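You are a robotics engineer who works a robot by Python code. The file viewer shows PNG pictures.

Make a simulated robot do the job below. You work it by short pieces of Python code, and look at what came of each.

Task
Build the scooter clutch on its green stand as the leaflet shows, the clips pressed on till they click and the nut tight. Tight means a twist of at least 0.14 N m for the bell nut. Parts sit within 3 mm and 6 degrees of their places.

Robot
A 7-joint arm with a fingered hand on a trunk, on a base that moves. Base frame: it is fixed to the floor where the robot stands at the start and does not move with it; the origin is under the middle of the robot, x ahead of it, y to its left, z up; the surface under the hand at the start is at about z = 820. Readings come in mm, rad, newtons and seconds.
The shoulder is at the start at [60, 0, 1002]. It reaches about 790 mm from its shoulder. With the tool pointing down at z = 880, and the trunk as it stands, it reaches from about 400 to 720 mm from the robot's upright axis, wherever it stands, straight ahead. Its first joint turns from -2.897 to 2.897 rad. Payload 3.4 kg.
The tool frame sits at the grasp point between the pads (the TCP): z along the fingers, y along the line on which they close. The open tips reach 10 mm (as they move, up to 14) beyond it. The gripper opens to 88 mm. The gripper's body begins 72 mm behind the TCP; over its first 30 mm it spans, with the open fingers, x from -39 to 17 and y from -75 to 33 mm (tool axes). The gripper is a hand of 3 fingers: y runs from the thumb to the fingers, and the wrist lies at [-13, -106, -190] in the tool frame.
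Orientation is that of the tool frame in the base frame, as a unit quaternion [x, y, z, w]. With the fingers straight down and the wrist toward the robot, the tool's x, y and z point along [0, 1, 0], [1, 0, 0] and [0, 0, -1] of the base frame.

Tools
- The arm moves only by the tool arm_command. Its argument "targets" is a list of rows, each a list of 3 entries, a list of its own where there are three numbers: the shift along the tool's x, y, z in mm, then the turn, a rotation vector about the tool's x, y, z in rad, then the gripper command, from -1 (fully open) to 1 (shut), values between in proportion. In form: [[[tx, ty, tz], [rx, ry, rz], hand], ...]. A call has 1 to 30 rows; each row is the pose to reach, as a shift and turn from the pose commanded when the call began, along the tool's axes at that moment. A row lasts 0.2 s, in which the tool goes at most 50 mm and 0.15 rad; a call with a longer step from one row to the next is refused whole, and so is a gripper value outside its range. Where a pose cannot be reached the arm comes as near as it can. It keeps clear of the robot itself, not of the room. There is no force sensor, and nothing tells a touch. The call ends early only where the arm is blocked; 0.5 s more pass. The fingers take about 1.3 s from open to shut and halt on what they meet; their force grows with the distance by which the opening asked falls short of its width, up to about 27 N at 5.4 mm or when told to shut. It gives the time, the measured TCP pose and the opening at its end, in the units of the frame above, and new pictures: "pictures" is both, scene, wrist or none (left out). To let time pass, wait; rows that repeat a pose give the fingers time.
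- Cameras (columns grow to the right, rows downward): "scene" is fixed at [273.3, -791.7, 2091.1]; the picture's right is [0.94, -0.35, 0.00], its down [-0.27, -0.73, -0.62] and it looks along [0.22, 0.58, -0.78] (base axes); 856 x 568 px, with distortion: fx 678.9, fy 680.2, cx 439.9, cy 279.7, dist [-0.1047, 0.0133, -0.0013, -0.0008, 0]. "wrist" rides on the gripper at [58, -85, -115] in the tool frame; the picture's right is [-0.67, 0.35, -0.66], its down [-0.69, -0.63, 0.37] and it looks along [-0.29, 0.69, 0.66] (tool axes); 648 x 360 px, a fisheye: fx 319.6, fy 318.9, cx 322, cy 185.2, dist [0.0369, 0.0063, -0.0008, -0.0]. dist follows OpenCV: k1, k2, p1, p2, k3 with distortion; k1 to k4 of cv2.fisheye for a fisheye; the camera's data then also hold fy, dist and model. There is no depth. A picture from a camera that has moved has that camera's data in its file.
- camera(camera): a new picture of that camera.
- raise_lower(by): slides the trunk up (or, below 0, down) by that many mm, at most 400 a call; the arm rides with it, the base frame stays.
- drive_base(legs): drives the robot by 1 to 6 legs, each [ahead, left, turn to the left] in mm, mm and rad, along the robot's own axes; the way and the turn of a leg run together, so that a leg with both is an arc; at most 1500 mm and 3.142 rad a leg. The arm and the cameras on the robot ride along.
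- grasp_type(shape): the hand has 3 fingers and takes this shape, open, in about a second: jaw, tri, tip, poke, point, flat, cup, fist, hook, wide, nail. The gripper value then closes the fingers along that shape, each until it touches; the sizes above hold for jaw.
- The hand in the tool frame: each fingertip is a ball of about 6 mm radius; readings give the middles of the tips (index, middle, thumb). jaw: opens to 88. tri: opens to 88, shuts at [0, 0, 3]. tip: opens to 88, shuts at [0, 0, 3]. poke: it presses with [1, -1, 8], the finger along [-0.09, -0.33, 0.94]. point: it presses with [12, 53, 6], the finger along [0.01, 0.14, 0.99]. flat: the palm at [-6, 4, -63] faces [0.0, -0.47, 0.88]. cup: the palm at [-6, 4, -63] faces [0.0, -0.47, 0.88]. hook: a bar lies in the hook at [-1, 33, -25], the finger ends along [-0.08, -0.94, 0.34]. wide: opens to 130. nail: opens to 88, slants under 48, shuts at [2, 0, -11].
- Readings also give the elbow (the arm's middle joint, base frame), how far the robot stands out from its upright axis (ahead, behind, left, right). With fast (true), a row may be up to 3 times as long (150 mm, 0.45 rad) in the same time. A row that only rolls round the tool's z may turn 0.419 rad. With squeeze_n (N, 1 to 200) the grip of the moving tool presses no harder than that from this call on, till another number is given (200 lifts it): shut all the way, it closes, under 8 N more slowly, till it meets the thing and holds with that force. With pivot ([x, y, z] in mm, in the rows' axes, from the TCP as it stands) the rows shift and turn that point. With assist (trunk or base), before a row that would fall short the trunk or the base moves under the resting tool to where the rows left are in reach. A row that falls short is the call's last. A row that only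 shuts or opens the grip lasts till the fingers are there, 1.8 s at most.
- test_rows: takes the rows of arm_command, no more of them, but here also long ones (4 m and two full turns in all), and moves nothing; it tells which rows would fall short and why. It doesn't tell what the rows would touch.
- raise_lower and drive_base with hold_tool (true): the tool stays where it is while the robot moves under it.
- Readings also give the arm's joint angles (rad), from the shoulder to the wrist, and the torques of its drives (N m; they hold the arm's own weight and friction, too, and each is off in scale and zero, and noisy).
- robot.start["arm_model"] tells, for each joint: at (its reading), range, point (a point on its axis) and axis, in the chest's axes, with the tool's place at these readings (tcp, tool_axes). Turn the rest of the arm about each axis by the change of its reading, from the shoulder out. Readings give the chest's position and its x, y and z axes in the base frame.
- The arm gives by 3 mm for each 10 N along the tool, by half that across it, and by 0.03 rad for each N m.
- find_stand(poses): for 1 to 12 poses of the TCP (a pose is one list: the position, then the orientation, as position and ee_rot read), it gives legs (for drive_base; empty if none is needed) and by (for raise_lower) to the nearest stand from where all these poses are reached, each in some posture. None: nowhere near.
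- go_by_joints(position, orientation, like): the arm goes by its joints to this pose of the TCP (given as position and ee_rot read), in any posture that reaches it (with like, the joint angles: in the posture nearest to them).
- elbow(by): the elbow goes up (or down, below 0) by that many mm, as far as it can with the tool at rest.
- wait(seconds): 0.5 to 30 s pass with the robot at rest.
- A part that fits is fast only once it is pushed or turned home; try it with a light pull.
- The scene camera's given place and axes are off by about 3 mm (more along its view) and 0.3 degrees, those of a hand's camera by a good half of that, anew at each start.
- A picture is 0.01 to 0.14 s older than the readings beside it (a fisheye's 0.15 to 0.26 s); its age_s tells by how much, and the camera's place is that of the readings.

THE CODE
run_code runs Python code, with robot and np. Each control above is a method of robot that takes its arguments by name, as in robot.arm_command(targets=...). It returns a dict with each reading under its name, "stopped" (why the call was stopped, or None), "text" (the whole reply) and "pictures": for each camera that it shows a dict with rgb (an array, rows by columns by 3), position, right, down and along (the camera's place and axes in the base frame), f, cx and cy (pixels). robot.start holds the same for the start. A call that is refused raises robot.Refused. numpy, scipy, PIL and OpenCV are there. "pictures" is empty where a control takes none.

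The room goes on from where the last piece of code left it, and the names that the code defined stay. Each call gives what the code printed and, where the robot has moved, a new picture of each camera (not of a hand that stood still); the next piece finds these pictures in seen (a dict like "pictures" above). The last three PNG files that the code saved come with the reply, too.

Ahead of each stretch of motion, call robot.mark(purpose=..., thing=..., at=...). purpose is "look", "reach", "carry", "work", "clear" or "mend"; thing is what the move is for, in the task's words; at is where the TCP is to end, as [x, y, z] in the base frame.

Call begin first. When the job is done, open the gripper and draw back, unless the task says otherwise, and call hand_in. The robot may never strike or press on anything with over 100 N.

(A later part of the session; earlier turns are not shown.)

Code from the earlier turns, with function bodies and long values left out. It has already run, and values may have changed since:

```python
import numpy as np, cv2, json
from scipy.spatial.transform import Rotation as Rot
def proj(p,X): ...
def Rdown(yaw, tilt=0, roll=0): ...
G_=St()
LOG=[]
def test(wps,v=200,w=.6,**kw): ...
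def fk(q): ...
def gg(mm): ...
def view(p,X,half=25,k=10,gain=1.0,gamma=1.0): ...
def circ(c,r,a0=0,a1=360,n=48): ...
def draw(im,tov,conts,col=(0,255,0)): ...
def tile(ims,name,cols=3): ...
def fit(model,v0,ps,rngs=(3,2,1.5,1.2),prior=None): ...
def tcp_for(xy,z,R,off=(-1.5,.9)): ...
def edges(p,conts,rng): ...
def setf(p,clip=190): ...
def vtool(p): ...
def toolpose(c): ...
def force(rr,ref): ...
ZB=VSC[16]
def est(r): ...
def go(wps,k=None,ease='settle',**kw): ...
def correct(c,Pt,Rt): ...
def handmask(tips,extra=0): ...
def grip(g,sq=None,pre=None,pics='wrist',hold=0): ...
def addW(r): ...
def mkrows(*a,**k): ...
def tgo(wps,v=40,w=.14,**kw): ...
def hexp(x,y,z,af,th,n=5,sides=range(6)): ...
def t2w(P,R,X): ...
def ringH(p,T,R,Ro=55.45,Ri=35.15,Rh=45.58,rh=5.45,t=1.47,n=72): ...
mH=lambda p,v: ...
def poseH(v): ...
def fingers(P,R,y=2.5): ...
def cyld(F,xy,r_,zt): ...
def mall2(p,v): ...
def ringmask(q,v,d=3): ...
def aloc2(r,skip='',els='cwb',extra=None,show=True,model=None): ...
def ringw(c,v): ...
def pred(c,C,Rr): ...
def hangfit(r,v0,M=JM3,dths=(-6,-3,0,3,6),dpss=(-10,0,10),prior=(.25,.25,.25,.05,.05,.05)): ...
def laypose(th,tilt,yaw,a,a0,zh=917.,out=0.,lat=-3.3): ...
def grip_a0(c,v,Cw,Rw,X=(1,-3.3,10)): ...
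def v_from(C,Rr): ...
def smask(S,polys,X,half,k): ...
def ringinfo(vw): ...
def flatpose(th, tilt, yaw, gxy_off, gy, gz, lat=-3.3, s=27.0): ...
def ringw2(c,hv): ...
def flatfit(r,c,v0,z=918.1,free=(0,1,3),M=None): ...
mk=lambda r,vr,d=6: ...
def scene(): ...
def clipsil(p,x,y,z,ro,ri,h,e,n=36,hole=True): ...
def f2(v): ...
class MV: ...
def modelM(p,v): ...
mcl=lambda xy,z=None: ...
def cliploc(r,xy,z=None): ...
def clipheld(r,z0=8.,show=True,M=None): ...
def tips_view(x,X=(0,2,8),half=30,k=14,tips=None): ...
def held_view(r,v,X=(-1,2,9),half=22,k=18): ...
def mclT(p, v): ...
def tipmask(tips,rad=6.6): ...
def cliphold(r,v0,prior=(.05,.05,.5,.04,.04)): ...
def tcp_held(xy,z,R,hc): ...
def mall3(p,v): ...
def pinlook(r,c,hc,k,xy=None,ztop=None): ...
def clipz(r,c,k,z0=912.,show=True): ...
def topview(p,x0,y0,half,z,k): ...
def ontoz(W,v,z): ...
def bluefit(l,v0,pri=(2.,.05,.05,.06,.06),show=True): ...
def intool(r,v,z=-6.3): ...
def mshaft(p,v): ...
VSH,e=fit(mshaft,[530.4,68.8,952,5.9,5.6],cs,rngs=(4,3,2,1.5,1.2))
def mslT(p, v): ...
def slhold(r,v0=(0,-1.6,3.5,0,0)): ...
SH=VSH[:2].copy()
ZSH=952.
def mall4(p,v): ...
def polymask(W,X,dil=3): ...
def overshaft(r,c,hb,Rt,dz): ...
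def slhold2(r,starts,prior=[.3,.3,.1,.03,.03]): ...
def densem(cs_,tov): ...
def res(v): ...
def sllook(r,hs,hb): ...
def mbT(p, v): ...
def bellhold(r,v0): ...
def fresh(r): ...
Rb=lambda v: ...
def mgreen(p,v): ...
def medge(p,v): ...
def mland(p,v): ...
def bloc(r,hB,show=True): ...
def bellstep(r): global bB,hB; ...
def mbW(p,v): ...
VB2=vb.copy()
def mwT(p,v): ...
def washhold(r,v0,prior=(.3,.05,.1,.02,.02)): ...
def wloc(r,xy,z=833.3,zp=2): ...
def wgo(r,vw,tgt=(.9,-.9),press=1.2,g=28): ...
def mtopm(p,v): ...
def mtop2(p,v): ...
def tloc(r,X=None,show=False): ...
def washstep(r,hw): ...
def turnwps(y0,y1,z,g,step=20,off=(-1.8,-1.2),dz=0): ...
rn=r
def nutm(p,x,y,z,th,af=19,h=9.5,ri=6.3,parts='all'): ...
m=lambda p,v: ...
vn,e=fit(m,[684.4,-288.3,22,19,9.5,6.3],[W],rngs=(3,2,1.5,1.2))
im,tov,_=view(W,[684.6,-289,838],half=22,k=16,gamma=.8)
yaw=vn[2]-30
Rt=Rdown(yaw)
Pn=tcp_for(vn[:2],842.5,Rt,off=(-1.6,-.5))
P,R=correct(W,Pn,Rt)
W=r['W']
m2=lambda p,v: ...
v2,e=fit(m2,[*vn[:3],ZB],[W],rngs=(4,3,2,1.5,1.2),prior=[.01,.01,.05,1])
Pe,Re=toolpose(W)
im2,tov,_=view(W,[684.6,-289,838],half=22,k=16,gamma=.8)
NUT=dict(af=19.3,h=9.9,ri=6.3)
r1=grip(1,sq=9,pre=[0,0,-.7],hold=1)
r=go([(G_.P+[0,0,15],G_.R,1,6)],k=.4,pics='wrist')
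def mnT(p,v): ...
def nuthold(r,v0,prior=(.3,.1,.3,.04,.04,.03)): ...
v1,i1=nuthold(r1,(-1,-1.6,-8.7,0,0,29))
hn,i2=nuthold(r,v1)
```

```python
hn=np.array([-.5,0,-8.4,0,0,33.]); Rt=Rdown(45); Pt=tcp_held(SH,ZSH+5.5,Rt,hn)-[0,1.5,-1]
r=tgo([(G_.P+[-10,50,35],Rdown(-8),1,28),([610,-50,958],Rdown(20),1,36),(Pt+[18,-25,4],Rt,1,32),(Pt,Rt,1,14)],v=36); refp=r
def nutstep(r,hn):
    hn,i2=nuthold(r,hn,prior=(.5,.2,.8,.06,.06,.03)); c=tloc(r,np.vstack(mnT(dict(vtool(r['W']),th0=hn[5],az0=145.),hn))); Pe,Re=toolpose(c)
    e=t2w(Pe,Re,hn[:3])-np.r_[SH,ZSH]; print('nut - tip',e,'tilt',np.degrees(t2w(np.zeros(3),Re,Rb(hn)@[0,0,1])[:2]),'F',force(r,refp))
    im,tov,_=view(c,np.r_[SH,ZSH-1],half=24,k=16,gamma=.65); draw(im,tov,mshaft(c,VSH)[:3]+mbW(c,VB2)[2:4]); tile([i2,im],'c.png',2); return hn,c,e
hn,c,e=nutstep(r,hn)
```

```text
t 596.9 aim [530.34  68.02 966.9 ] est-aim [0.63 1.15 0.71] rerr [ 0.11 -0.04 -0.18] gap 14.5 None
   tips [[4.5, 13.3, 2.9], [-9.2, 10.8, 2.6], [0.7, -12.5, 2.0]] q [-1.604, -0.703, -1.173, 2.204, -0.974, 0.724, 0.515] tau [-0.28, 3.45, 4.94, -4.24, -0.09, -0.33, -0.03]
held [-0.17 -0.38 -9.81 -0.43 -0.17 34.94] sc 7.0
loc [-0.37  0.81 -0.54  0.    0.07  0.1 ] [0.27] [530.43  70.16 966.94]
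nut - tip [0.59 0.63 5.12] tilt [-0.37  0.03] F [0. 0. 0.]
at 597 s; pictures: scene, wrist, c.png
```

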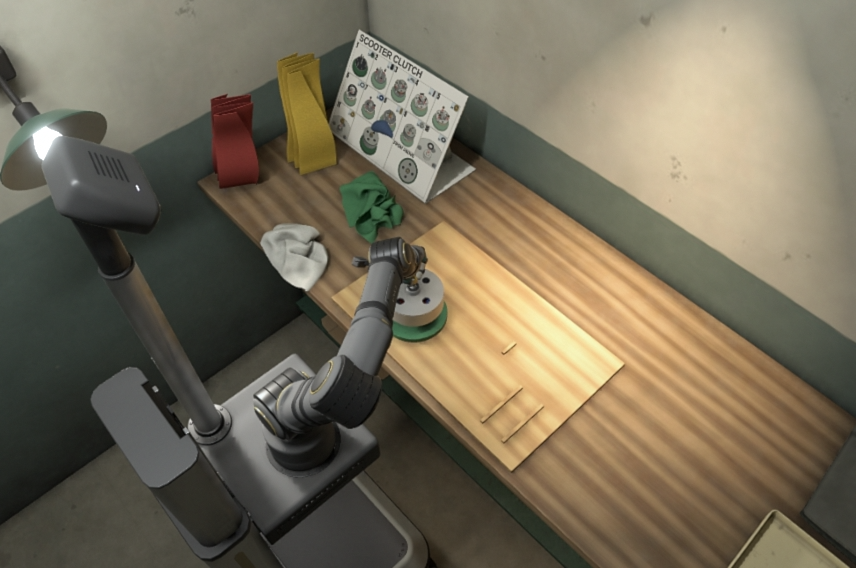

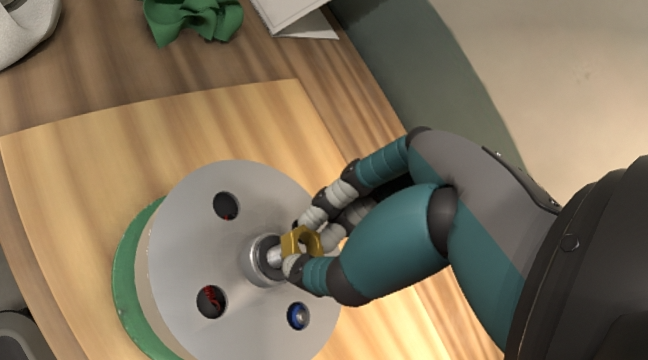

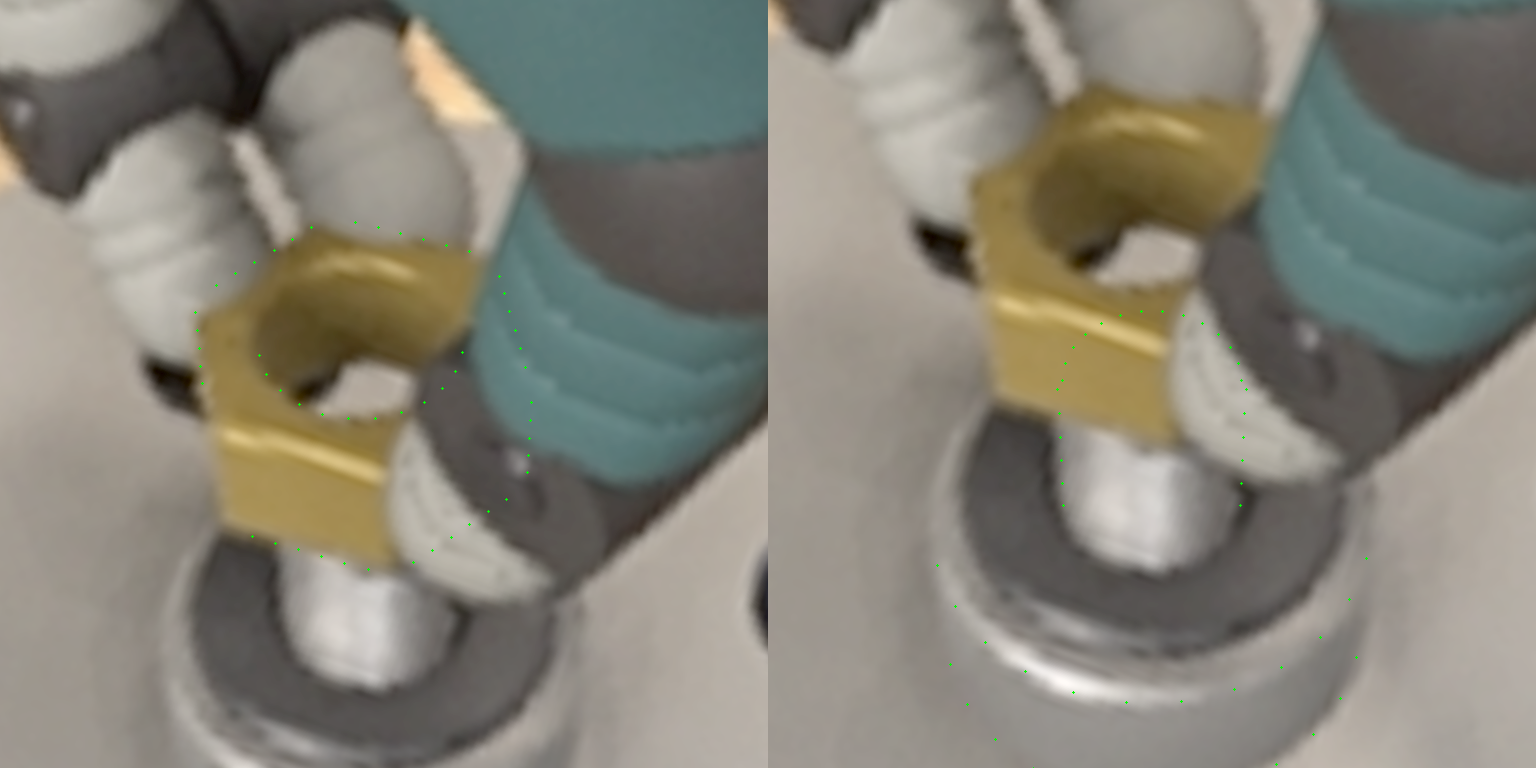

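```python
hn[:3]=[-.45,-.2,-9.4]
r=go([(G_.P+[-.3,-.2,-2.5],G_.R,1,2),(G_.P+[-.3,-.2,-5.2],G_.R,1,1.5)],k=0,pics='wrist'); hn2,c,e=nutstep(r,hn)
print(t2w(*toolpose(c),hn[:3])-np.r_[SH,ZSH])
```

```text
t 598.2 aim [530.49  68.63 962.19] est-aim [ 0.11 -0.3   0.46] rerr [ 0.03 -0.01 -0.16] gap 14.6 None
   tips [[4.5, 13.3, 2.9], [-9.7, 9.8, 3.3], [1.3, -12.7, 2.0]] q [-1.604, -0.696, -1.183, 2.217, -0.979, 0.707, 0.522] tau [-0.29, 3.47, 5.09, -4.31, -0.09, -0.35, 0.0]
held [  0.11  -0.41 -10.77   2.2    2.59  31.59] sc 6.9
loc [-0.57  1.44 -0.86  0.03  0.09  0.1 ] [0.23] [529.81  70.01 961.65]
nut - tip [ 0.17  0.65 -1.12] tilt [3.52 0.15] F [ 0.19  0.04 -0.46]
[-0.38  0.41  0.25]
at 598 s; pictures: scene, wrist, c.png
```

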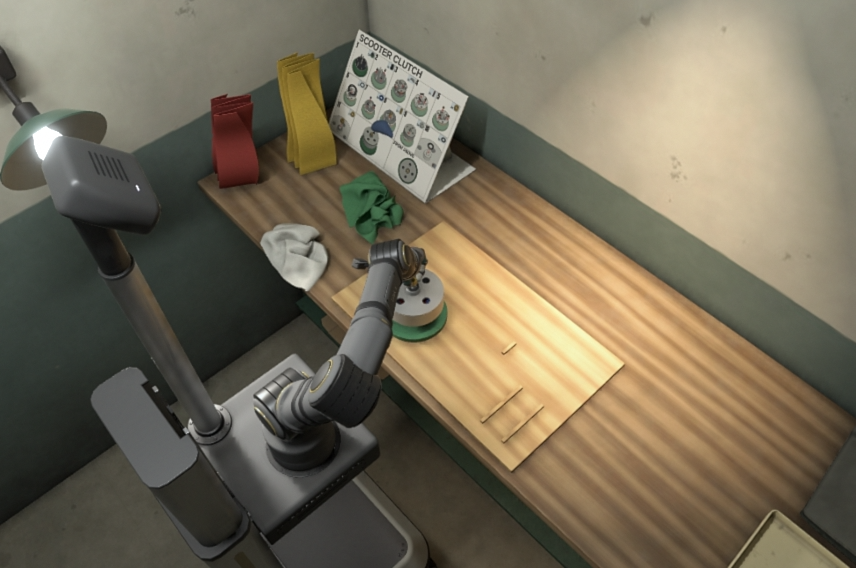

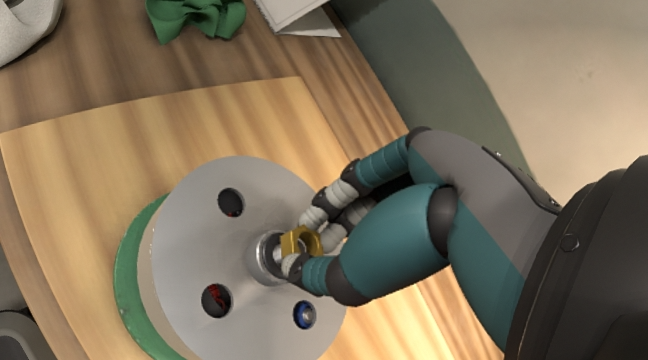

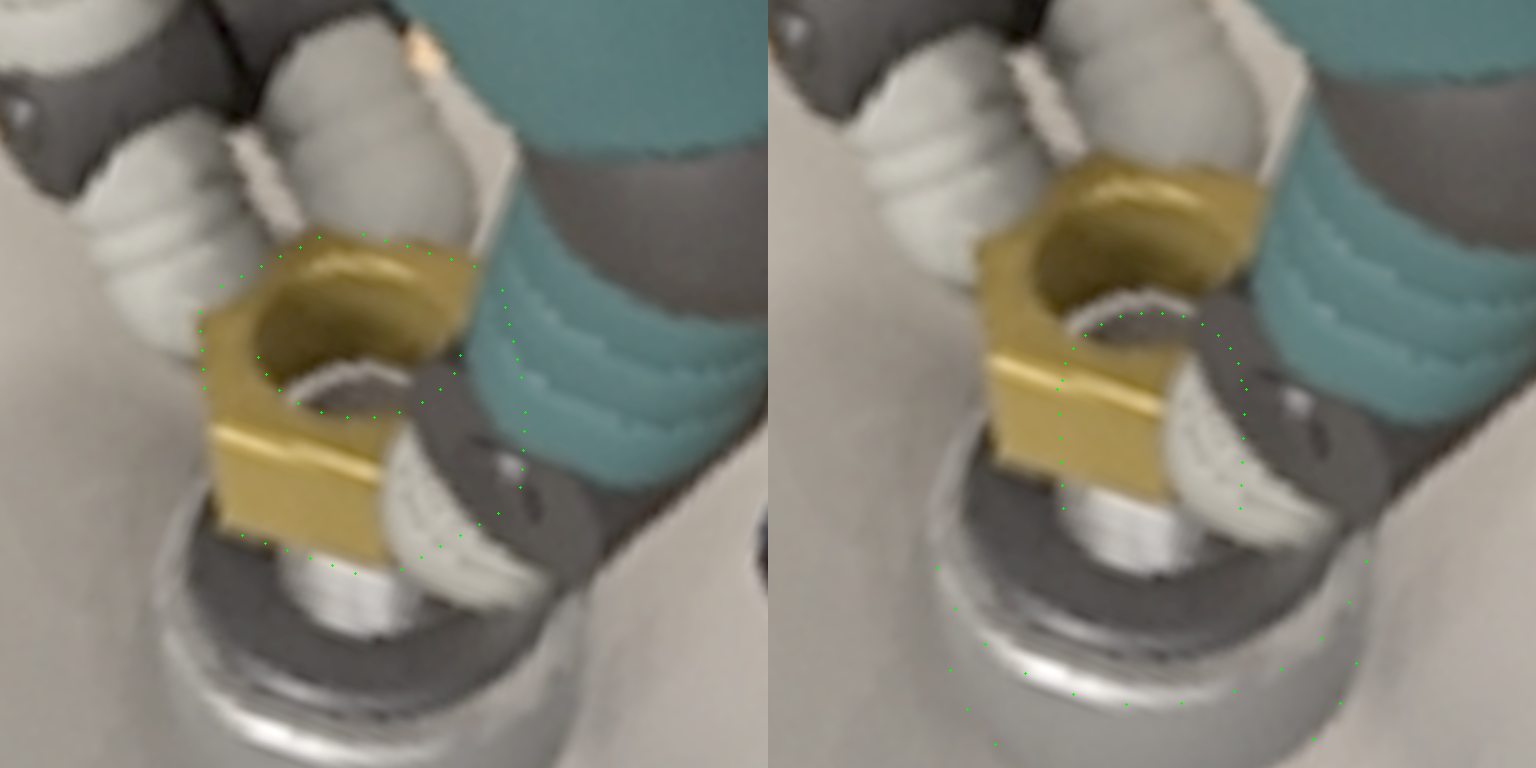

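```python
robot.mark(purpose='work',thing='brass nut: start it on the thread and turn it tight',at=[530.,69.,948.])
r=go([(G_.P+[0,-.1,-3.5],G_.R,1,1.5)],k=0,pics='wrist'); hn2,c,e=nutstep(r,hn)
print(t2w(*toolpose(c),hn[:3])-np.r_[SH,ZSH])
```

```text
t 599.7 aim [530.49  68.53 958.69] est-aim [ 0.21 -1.35  0.16] rerr [ 0.03 -0.01 -0.16] gap 14.6 None
   tips [[4.5, 13.3, 2.9], [-9.7, 9.8, 3.3], [1.3, -12.7, 2.0]] q [-1.599, -0.695, -1.19, 2.225, -0.984, 0.693, 0.524] tau [0.03, 4.24, 5.35, -3.86, -0.14, -0.39, 0.04]
held [-1.23  1.52 -9.35 10.22  2.08 11.04] sc 6.0
loc [-0.58  1.44 -0.42  0.04  0.09  0.09] [0.26] [529.91  68.87 958.29]
nut - tip [-2.03 -0.06 -3.05] tilt [ 8.71 -5.92] F [-0.08 -0.36  0.16]
[-0.27 -0.73 -3.11]
at 600 s; pictures: scene, wrist, c.png
```

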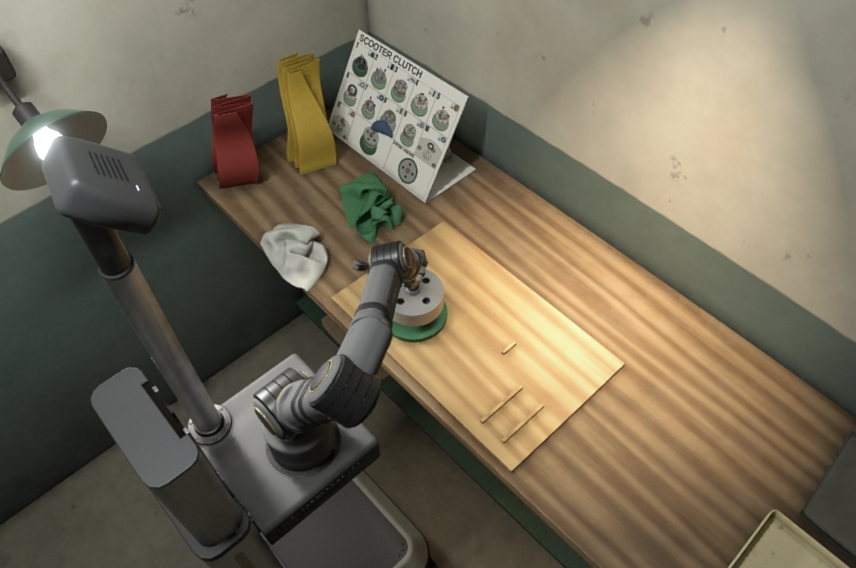

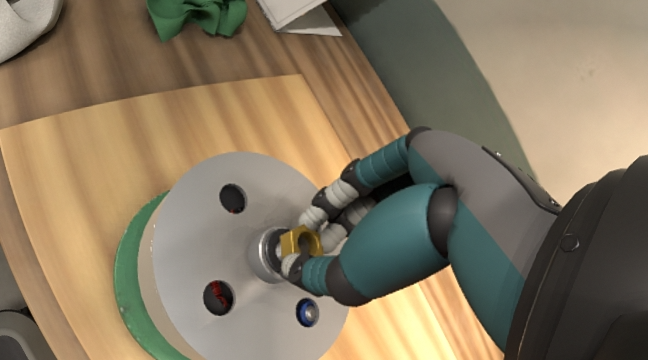

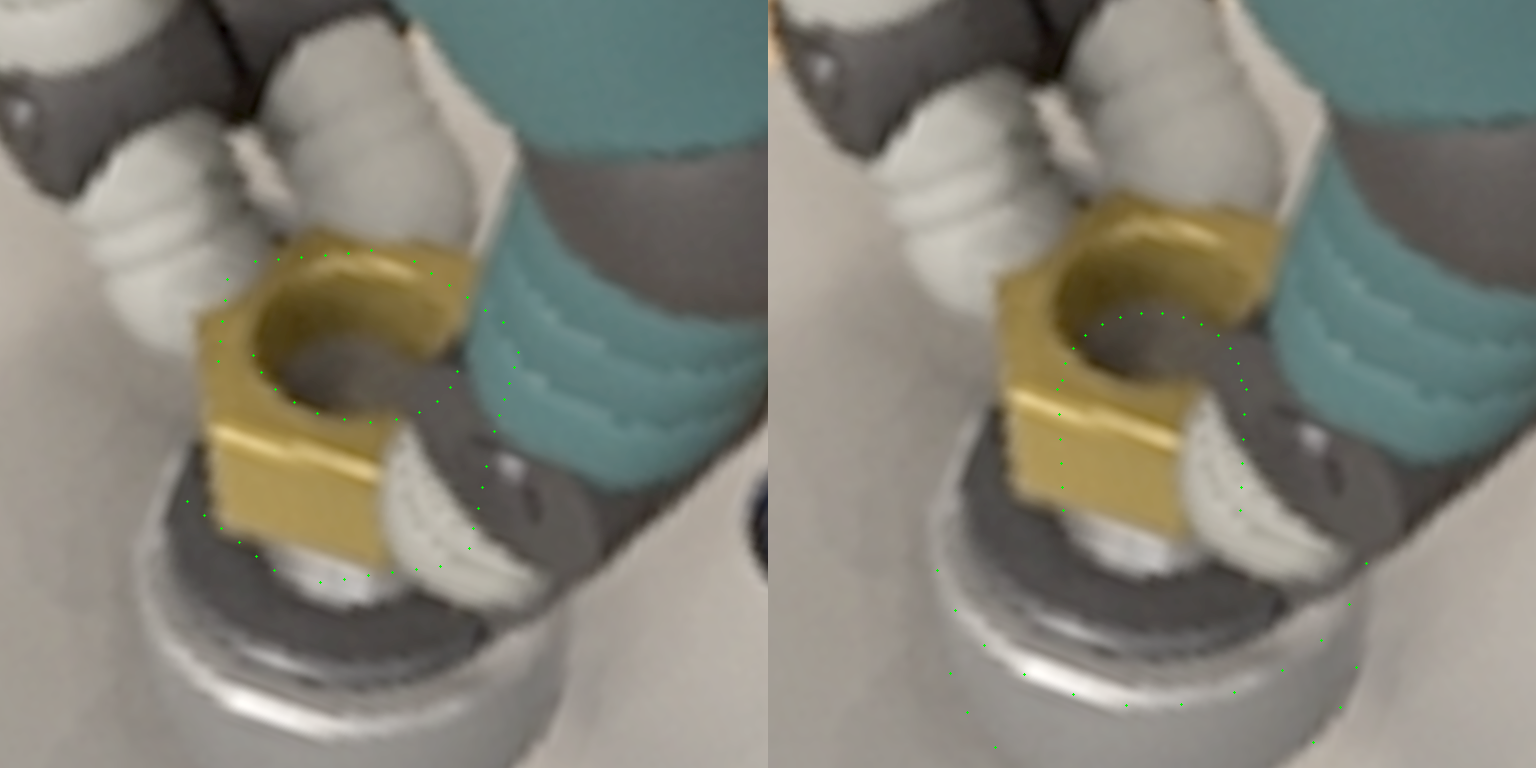

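```python
def nlook(r,name='c.png'):
    c=tloc(r,np.vstack(mnT(dict(vtool(r['W']),th0=hn[5],az0=145.),hn))); e=t2w(*toolpose(c),hn[:3])-np.r_[SH,ZSH]; print('nut - tip (as first held)',e,'F',force(r,refp))
    im,tov,_=view(c,np.r_[SH,ZSH-5],half=24,k=16,gamma=.65); draw(im,tov,mshaft(c,VSH)[2:3]+mbW(c,VB2)[2:4])
    q=vtool(r['W']); q['th0']=hn[5]; q['az0']=145.; i2,tov,_=view(q,[-1,-1.5,-4],half=24,k=16,gamma=.65); draw(i2,tov,mnT(q,hn)); tile([i2,im],name,2); return c,e
r=go([(G_.P+[0,.5,-3.5],G_.R,1,1.5)],k=0,pics='wrist'); c,e=nlook(r,'b.png')
if force(r,refp)[2]<2:
    r=go([(G_.P+[0,0,-3],G_.R,1,1.5)],k=0,pics='wrist'); c,e=nlook(r)
```

```text
t 601.1 aim [530.49  69.03 955.19] est-aim [ 0.46 -1.85  0.91] rerr [ 0.03 -0.01 -0.16] gap 14.4 None
   tips [[4.5, 13.3, 2.9], [-8.9, 11.0, 2.8], [0.3, -12.5, 2.1]] q [-1.6, -0.688, -1.197, 2.234, -0.99, 0.679, 0.532] tau [-0.57, 3.36, 5.87, -3.3, 0.19, -0.3, 0.01]
loc [-1.45  1.91 -0.47  0.09  0.1   0.08] [0.24] [529.27  69.4  955.48]
nut - tip (as first held) [-0.91 -0.19 -5.92] F [ 2.74  0.27 -1.09]
t 602.2 aim [530.49  69.03 952.19] est-aim [-0.54 -1.28  2.43] rerr [ 0.24 -0.1  -0.26] gap 14.8 None
   tips [[4.5, 13.3, 2.9], [-8.9, 11.0, 2.8], [0.3, -12.5, 2.1]] q [-1.6, -0.684, -1.201, 2.236, -0.993, 0.672, 0.534] tau [-0.98, 4.03, 3.7, -1.81, 0.34, 0.01, 0.0]
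loc [-0.21  1.37 -0.96  0.    0.06  0.17] [0.24] [529.56  69.42 953.56]
nut - tip (as first held) [-0.6  -0.15 -7.85] F [ 0.8  -2.    7.15]
at 602 s; pictures: scene, wrist, b.png, c.png
```

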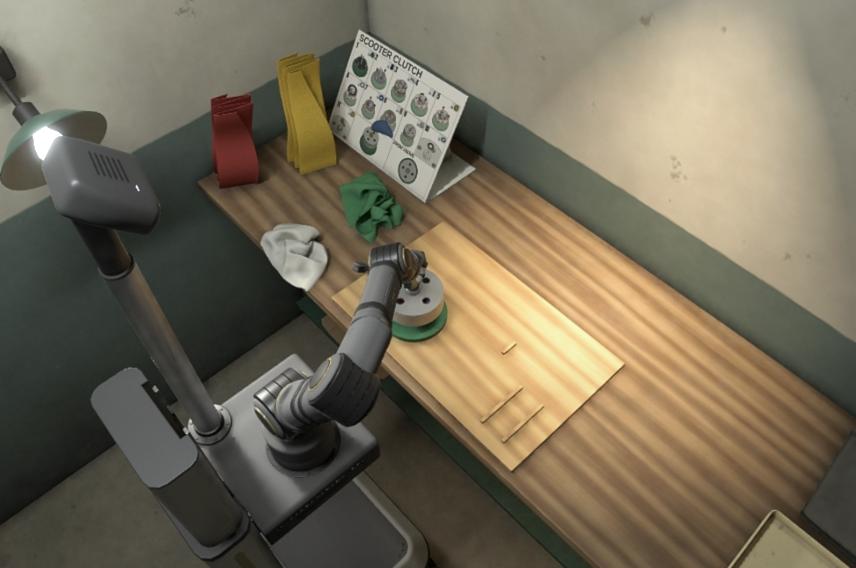

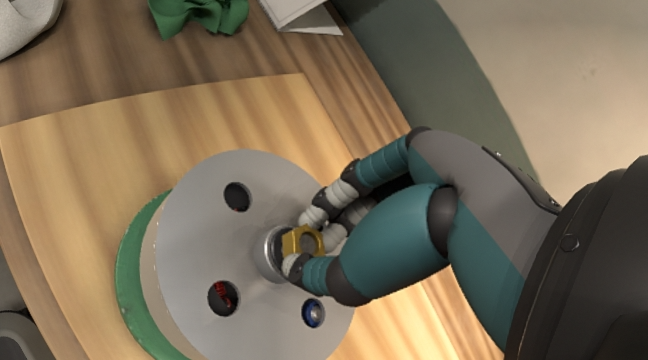

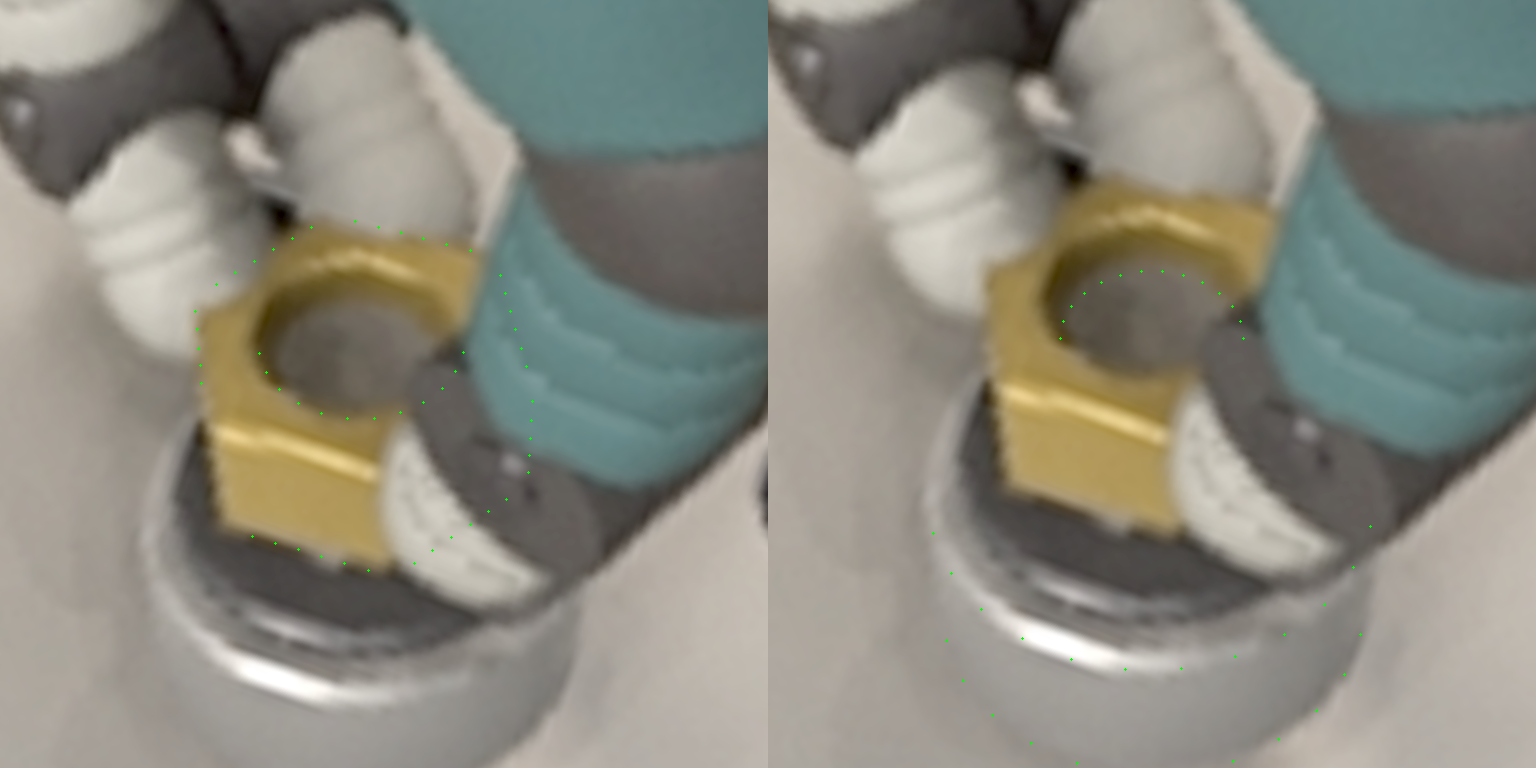

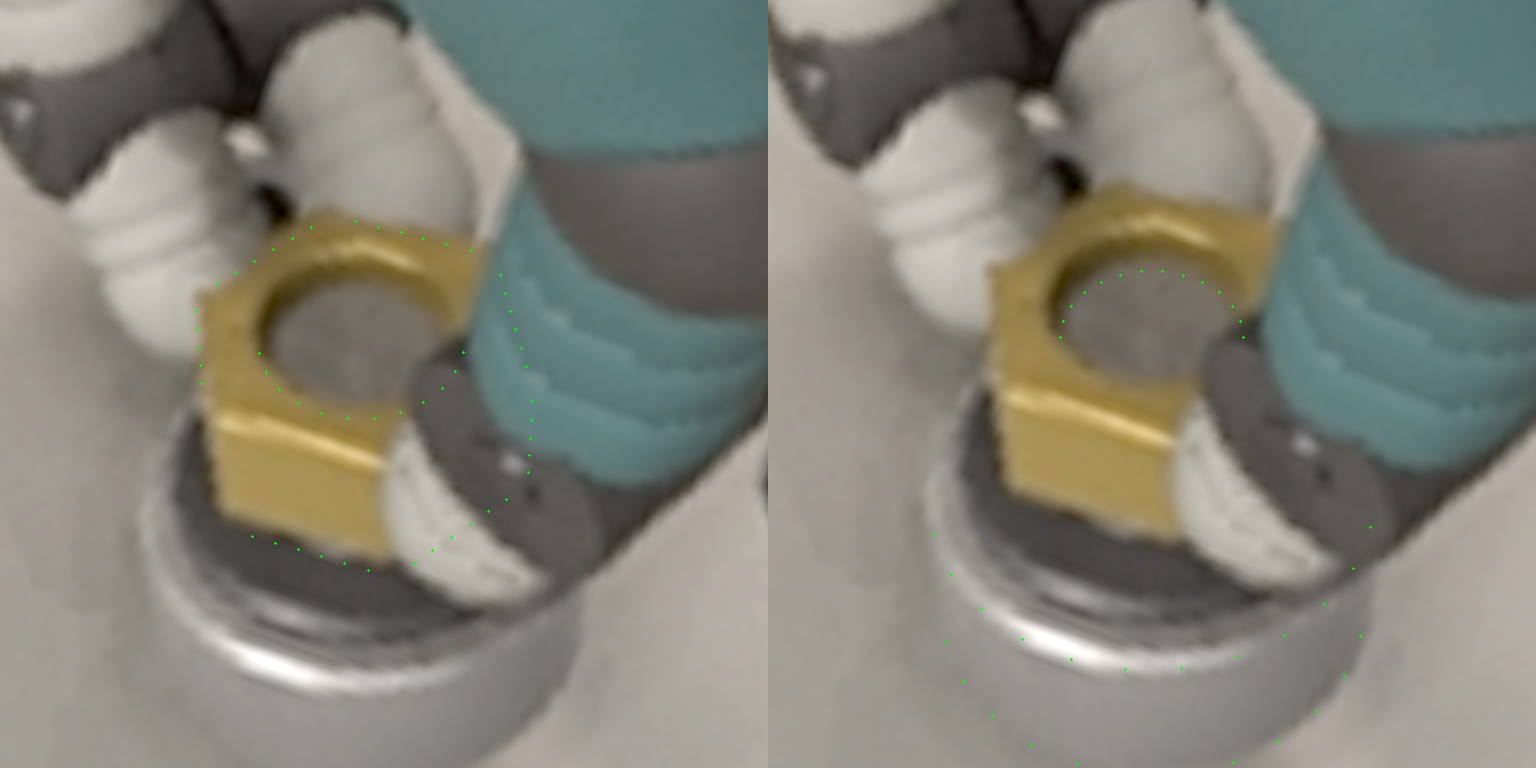

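```python
r=fresh(G_.last if 'W' in G_.last else addW(G_.last))
c,e=nlook(r)
print(r['text'][:1500])
```

```text
taken
loc [-0.2   1.33 -0.95  0.02  0.06  0.17] [0.27] [529.57  69.42 953.57]
nut - tip (as first held) [-0.6  -0.16 -7.84] F [ 0.8  -2.    7.15]
clock: 602.2
position: [529.7, 67.4, 954.0]
ee_rot: [0.386, 0.923, 0.003, 0.0]
finger_gap: 14.8
shape: jaw
fingertips: [[4.5, 13.3, 2.9], [-8.9, 11.0, 2.8], [0.3, -12.5, 2.1]]
joint angles: [-1.6, -0.684, -1.201, 2.236, -0.993, 0.672, 0.534]
joint torques: [-0.98, 4.03, 3.7, -1.81, 0.34, 0.01, 0.0]
elbow: [315.3, -282.9, 1210.9]
joints allow a turn about the tool's z of: [3.491, -2.967]
trunk travel left (down, up): [-476.0, 114.0]
robot x, y, heading: [167.4, -176.9, 0.393]
stands out: [479.0, 260.0, 281.0, 270.0]
chest position: [164.1, -177.4, 1002.0]
chest axes: [[0.9229, 0.3849, 0.0006], [-0.3849, 0.9229, -0.0001], [-0.0006, -0.0001, 1.0]]
at 602 s; pictures: c.png
```

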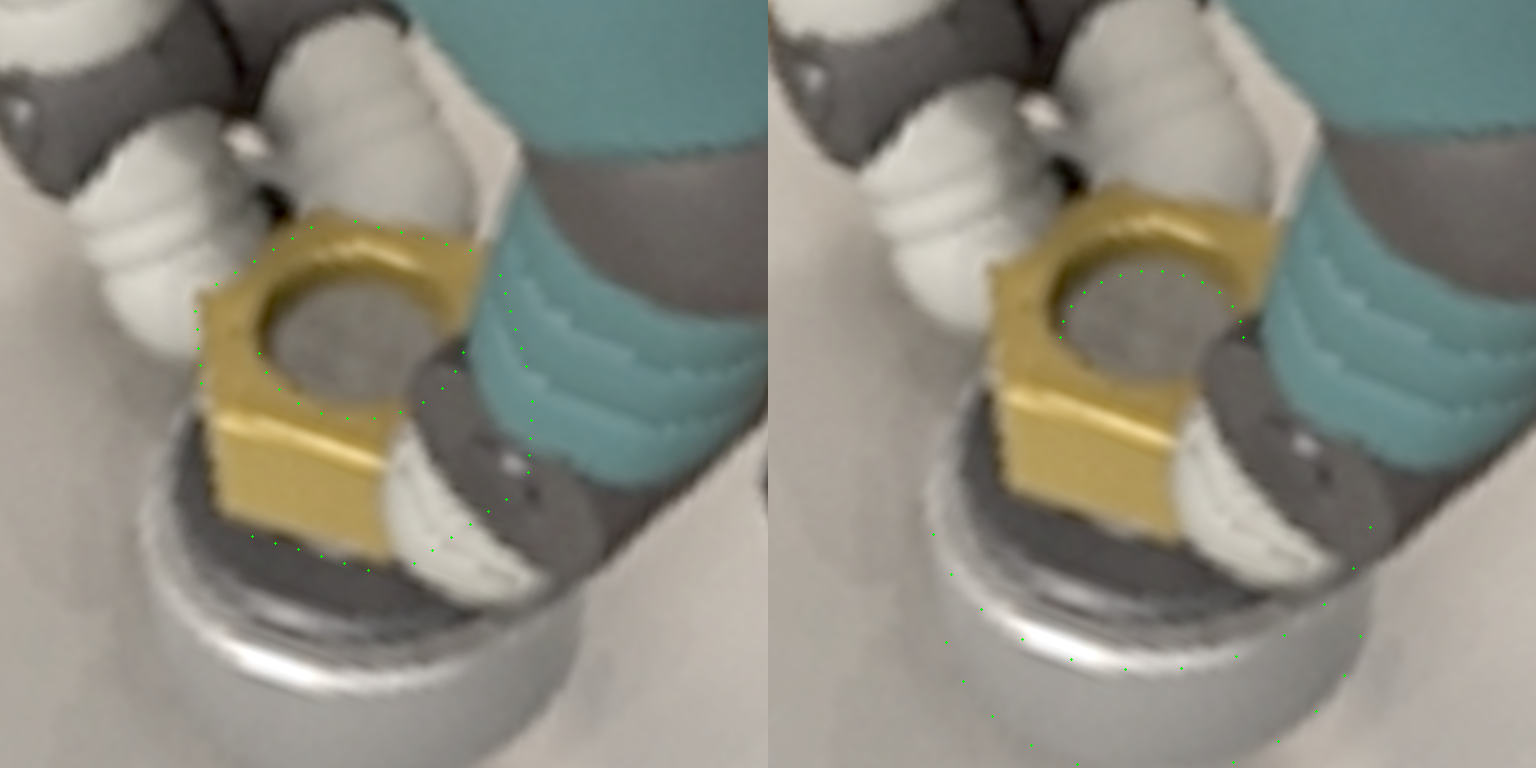

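```python
def rollwps(deg,g=None,dP=(0,0,0),step=30):
    n=int(np.ceil(abs(deg)/step)); 
    return [(G_.P+np.array(dP)*(i+1)/n,G_.R@Rot.from_euler('z',deg*(i+1)/n,degrees=True).as_matrix(),g) for i in range(n)]
def yawof(R): return np.degrees(np.arctan2(R[1,1],R[0,1]))
r_pre=r
robot.mark(purpose='work',thing='brass nut',at=G_.P.round(1).tolist())
r=tgo(rollwps(180),w=.2,k=0)
print(yawof(G_.R)); c,e=nlook(r); print(r['text'][-700:])
```

```text
t 606.3 aim [530.49  69.03 952.19] est-aim [0.7  0.31 1.83] rerr [-0.09  0.29  0.1 ] gap 13.9 None
   tips [[4.5, 13.3, 2.9], [-9.8, 11.5, 3.8], [0.9, -12.7, 1.9]] q [-0.859, 0.829, -0.995, 1.232, 0.382, 1.998, 2.641] tau [-0.2, -11.37, -6.03, -3.33, -0.48, 0.11, 0.1]
-135.12462532057492
loc [-1.56  1.2  -1.68 -0.08 -0.12  0.2 ] [0.23] [529.93  70.02 952.17]
nut - tip (as first held) [ 0.09  1.3  -9.23] F [ -6.39  -2.69 -22.39]
clock: 606.3
position: [531.2, 70.1, 954.8]
ee_rot: [0.924, -0.383, -0.002, 0.001]
finger_gap: 13.9
shape: jaw
fingertips: [[4.5, 13.3, 2.9], [-9.8, 11.5, 3.8], [0.9, -12.7, 1.9]]
joint angles: [-0.859, 0.829, -0.995, 1.232, 0.382, 1.998, 2.641]
joint torques: [-0.2, -11.37, -6.03, -3.33, -0.48, 0.11, 0.1]
elbow: [312.3, 31.9, 1164.7]
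joints allow a turn about the tool's z of: [0.349, -6.109]
trunk travel left (down, up): [-476.0, 114.0]
robot x, y, heading: [167.4, -176.9, 0.393]
stands out: [576.0, 260.0, 281.0, 270.0]
chest position: [163.0, -176.2, 1003.0]
chest axes: [[0.9229, 0.385, 0.0003], [-0.385, 0.9229, -0.001], [-0.0007, 0.0008, 1.0]]
at 606 s; pictures: scene, wrist, c.png
```

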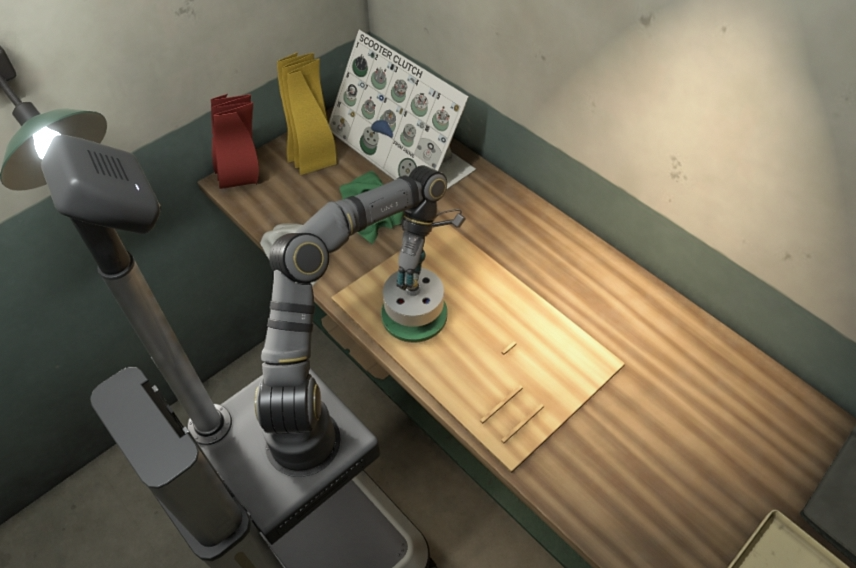

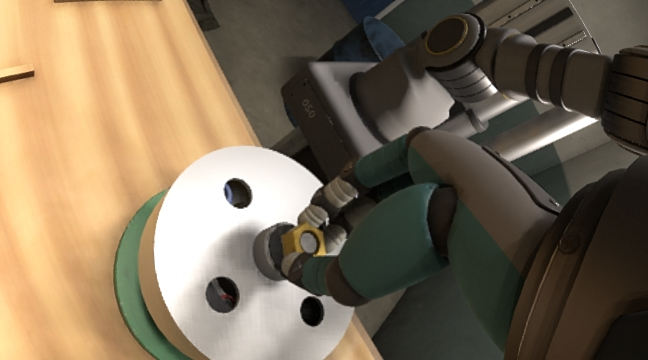

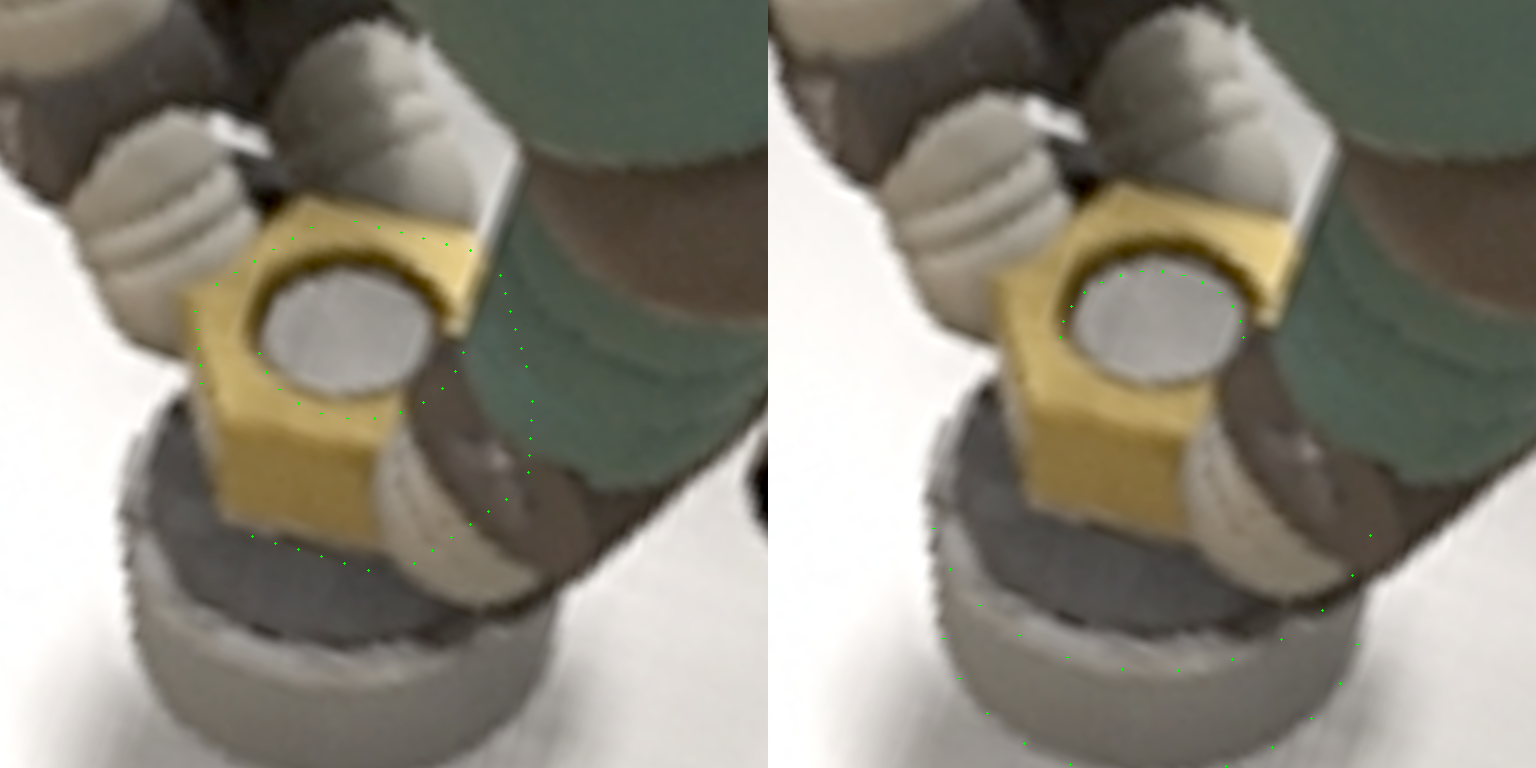

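```python
r_s1=r
def mns(p,v):
    x,y,zb,th,zt=v
    az=np.degrees(np.arctan2(p['position'][1]-y,p['position'][0]-x))
    o=nutm(p,x,y,zb,th,**NUT)
    o=o[:-3]+[circ((x,y,zb+9.9),6.45,az+100,az+260,14)]+o[-2:]
    return o+[circ((x,y,zt),5.6,az+115,az+245,14)]
def nfit(r,v0,name='c.png',show=True,prior=(.05,.05,.05,.01,.02)):
    q=vtool(r['W']); q['th0']=v0[3]; q['az0']=145.
    v,med=fit(mns,v0,[q],rngs=(1.5,1.2,1),prior=prior)
    im,tov,_=view(q,[-1,-1.5,-4],half=22,k=16,gamma=.65); i0=im.copy(); draw(im,tov,mns(q,v))
    print('nut',v,med,'nut top over shaft top %.2f'%(v[2]+9.9-v[4]))
    if show: tile([i0,im],name,2)
    return v,im
v0,i0=nfit(r_pre,[-.45,-.2,-8.2,35,-1.2],show=False)
v1,i1=nfit(r_s1,[0,.2,-8.2,37,-.3],show=False)
tile([i0,i1],'c.png',2)
```

```text
nut [  1.94  -1.62 -11.76  35.48  -3.5 ] 0.15198934198553327 nut top over shaft top 1.63
nut [ 1.47 -0.49 -9.85 35.09 -1.32] 0.10080773485025664 nut top over shaft top 1.38
at 606 s; pictures: c.png
```

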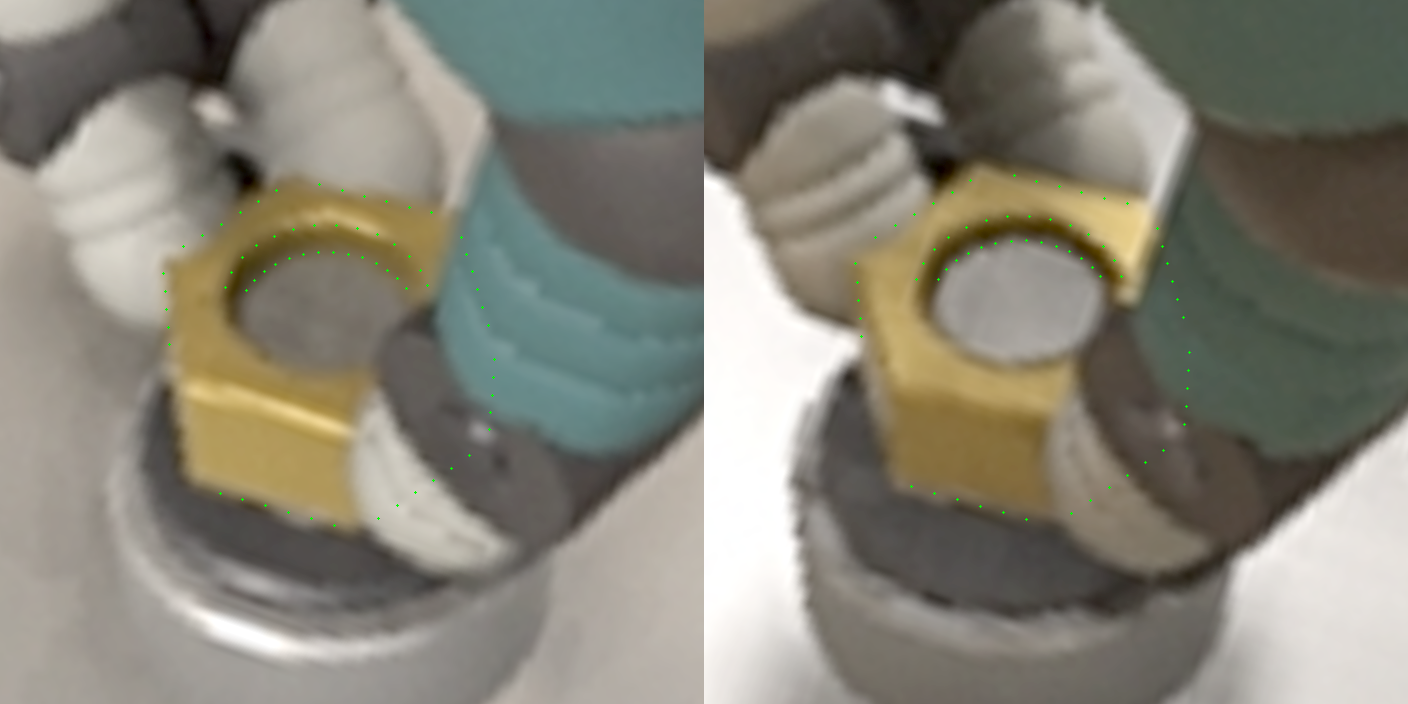

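```python
for d in (240,300,360):
    print(d, test(rollwps(-d),w=.4))
print(test(rollwps(-300)+[(G_.P,G_.R@Rot.from_euler('z',a,degrees=True).as_matrix(),None) for a in np.arange(-270,1,30)],w=.45))
print(robot.start['arm_model'])
```

```text
240 every row is in reach
fingertips at the last pose, as now bent (base frame): [[522.0, 79.0, 949.0], [537.0, 81.0, 948.0], [533.0, 55.0, 950.0]]
300 every row is in reach
fingertips at the last pose, as now bent (base frame): [[517.0, 66.0, 949.0], [523.0, 80.0, 948.0], [543.0, 63.0, 950.0]]
360 every row is in reach
fingertips at the last pose, as now bent (base frame): [[525.0, 55.0, 949.0], [516.0, 67.0, 948.0], [540.0, 76.0, 950.0]]
every row is in reach
fingertips at the last pose, as now bent (base frame): [[525.0, 55.0, 949.0], [516.0, 67.0, 948.0], [540.0, 76.0, 950.0]]
{'at': [0.24679, -0.04817, -0.0562, 1.309, 0.18727, 1.26257, -0.30369], 'range': [[-2.86234, 2.86234], [-1.46608, 2.05949], [-2.56563, 2.56563], [0.03491, 2.56563], [-2.86234, 2.86234], [-2.00713, 2.00713], [-3.00197, 3.00197]], 'point': [[60.4, -0.4, -153.2], [60.5, -0.4, 0.3], [56.9, 0.5, 78.4], [81.1, -7.7, 262.0], [161.5, -33.0, 324.9], [353.4, -93.2, 389.2], [395.5, -93.2, 333.3]], 'axis': [[-0.0005, 0.0004, -1.0], [0.2444, 0.9697, 0.0003], [-0.0462, 0.0114, 0.9989], [0.2984, 0.9544, 0.003], [0.9089, -0.2851, 0.3044], [0.239, 0.9542, 0.1802], [0.6014, 0.0003, -0.7989]], 'slides': [False, False, False, False, False, False, False], 'tcp': [459.2, -80.5, 199.4], 'tool_axes': [[0.0001, 1.0, 0.0004], [1.0, -0.0001, -0.0005], [-0.0005, 0.0004, -1.0]]}
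at 606 s; pictures: scene, wrist
```

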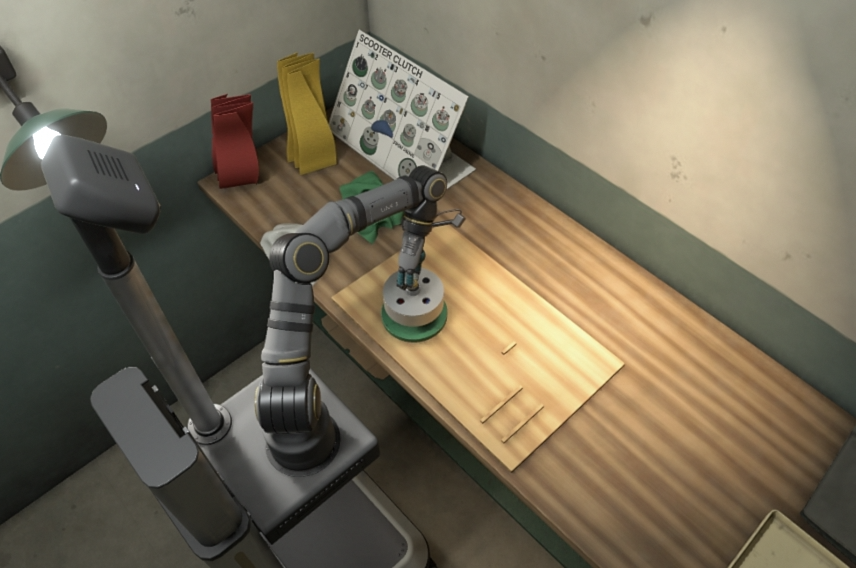

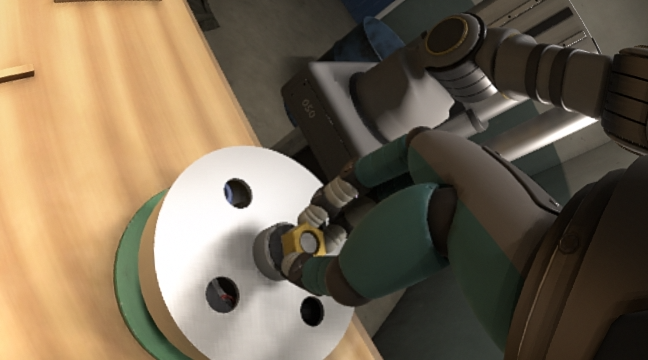

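```python
def back(deg,gap=42,w=.3):
    g=gg(gap)
    g0=G_.g; G_.g=g
    rows,P,R,_=mkrows(rollwps(-deg,g),40,w,'settle'); rows=[[[0,0,0],[0,0,0],g]]+rows
    r=robot.arm_command(targets=rows,pictures='both'); G_.P,G_.R,G_.last=P,R,r; LOG.append(r); addW(r)
    e,_=est(r); print('t %.1f'%r['clock'],'yaw %.1f'%yawof(G_.R),'est-aim',e-G_.P,'gap',r['finger_gap'],r['stopped'],'q',r['joint angles'],'tau',r['joint torques'])
    return r
def wfit(r,v0=None,th=35,zb=943.4,name='c.png'):
    """locate the camera by the bell, fit nut and shaft top in the model frame"""
    X=np.vstack(hexp(0,0,-10,22,0)+hexp(0,0,3,22,0))
    c=tloc(r,X); P,R=toolpose(c); yaw=yawof(R)
    o=(R@Rdown(0).T).T@(np.r_[SH,ZSH]-P); print('TCP',P,'yaw %.1f'%yaw,'shaft top in tool-up frame',o)
    q=vtool(r['W']); q['th0']=th; q['az0']=145.; q['mask']=handmask(r['fingertips'],2)
    v,med=fit(mns,[o[0],o[1],zb-P[2],th,o[2]],[q],rngs=(2.5,2,1.5,1.2,1),prior=(.5,.5,.02,.01,.3))
    im,tov,_=view(q,[-1,-1.5,-5],half=24,k=16,gamma=.7); i0=im.copy(); draw(im,tov,mns(q,v))
    print('nut',v,'%.2f'%med,'nut top over shaft top %.2f'%(v[2]+9.9-v[4]),'bottom z %.2f'%(v[2]+P[2]))
    tile([i0,im],name,2); return P,R,o,v
robot.mark(purpose='work',thing='brass nut',at=G_.P.round(1).tolist())
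r=back(300); P,R,o,v=wfit(r)
```

```text
t 612.0 yaw 164.9 est-aim [-0.03 -0.99  0.27] gap 41.7 None q [-2.41, -1.164, -1.578, 1.374, -0.527, 1.784, -1.735] tau [-0.3, 12.41, 7.57, -1.65, 0.32, -0.03, 0.05]
loc [-1.21  1.32 -1.07 -0.06 -0.1  -0.04] [0.19] [529.5   69.3  951.21]
TCP [529.5   69.3  951.21] yaw 164.9 shaft top in tool-up frame [-0.51 -0.01  0.79]
nut [-0.2  -0.42 -7.57 38.75  1.02] 0.15 nut top over shaft top 1.31 bottom z 943.64
at 612 s; pictures: scene, wrist, c.png
```

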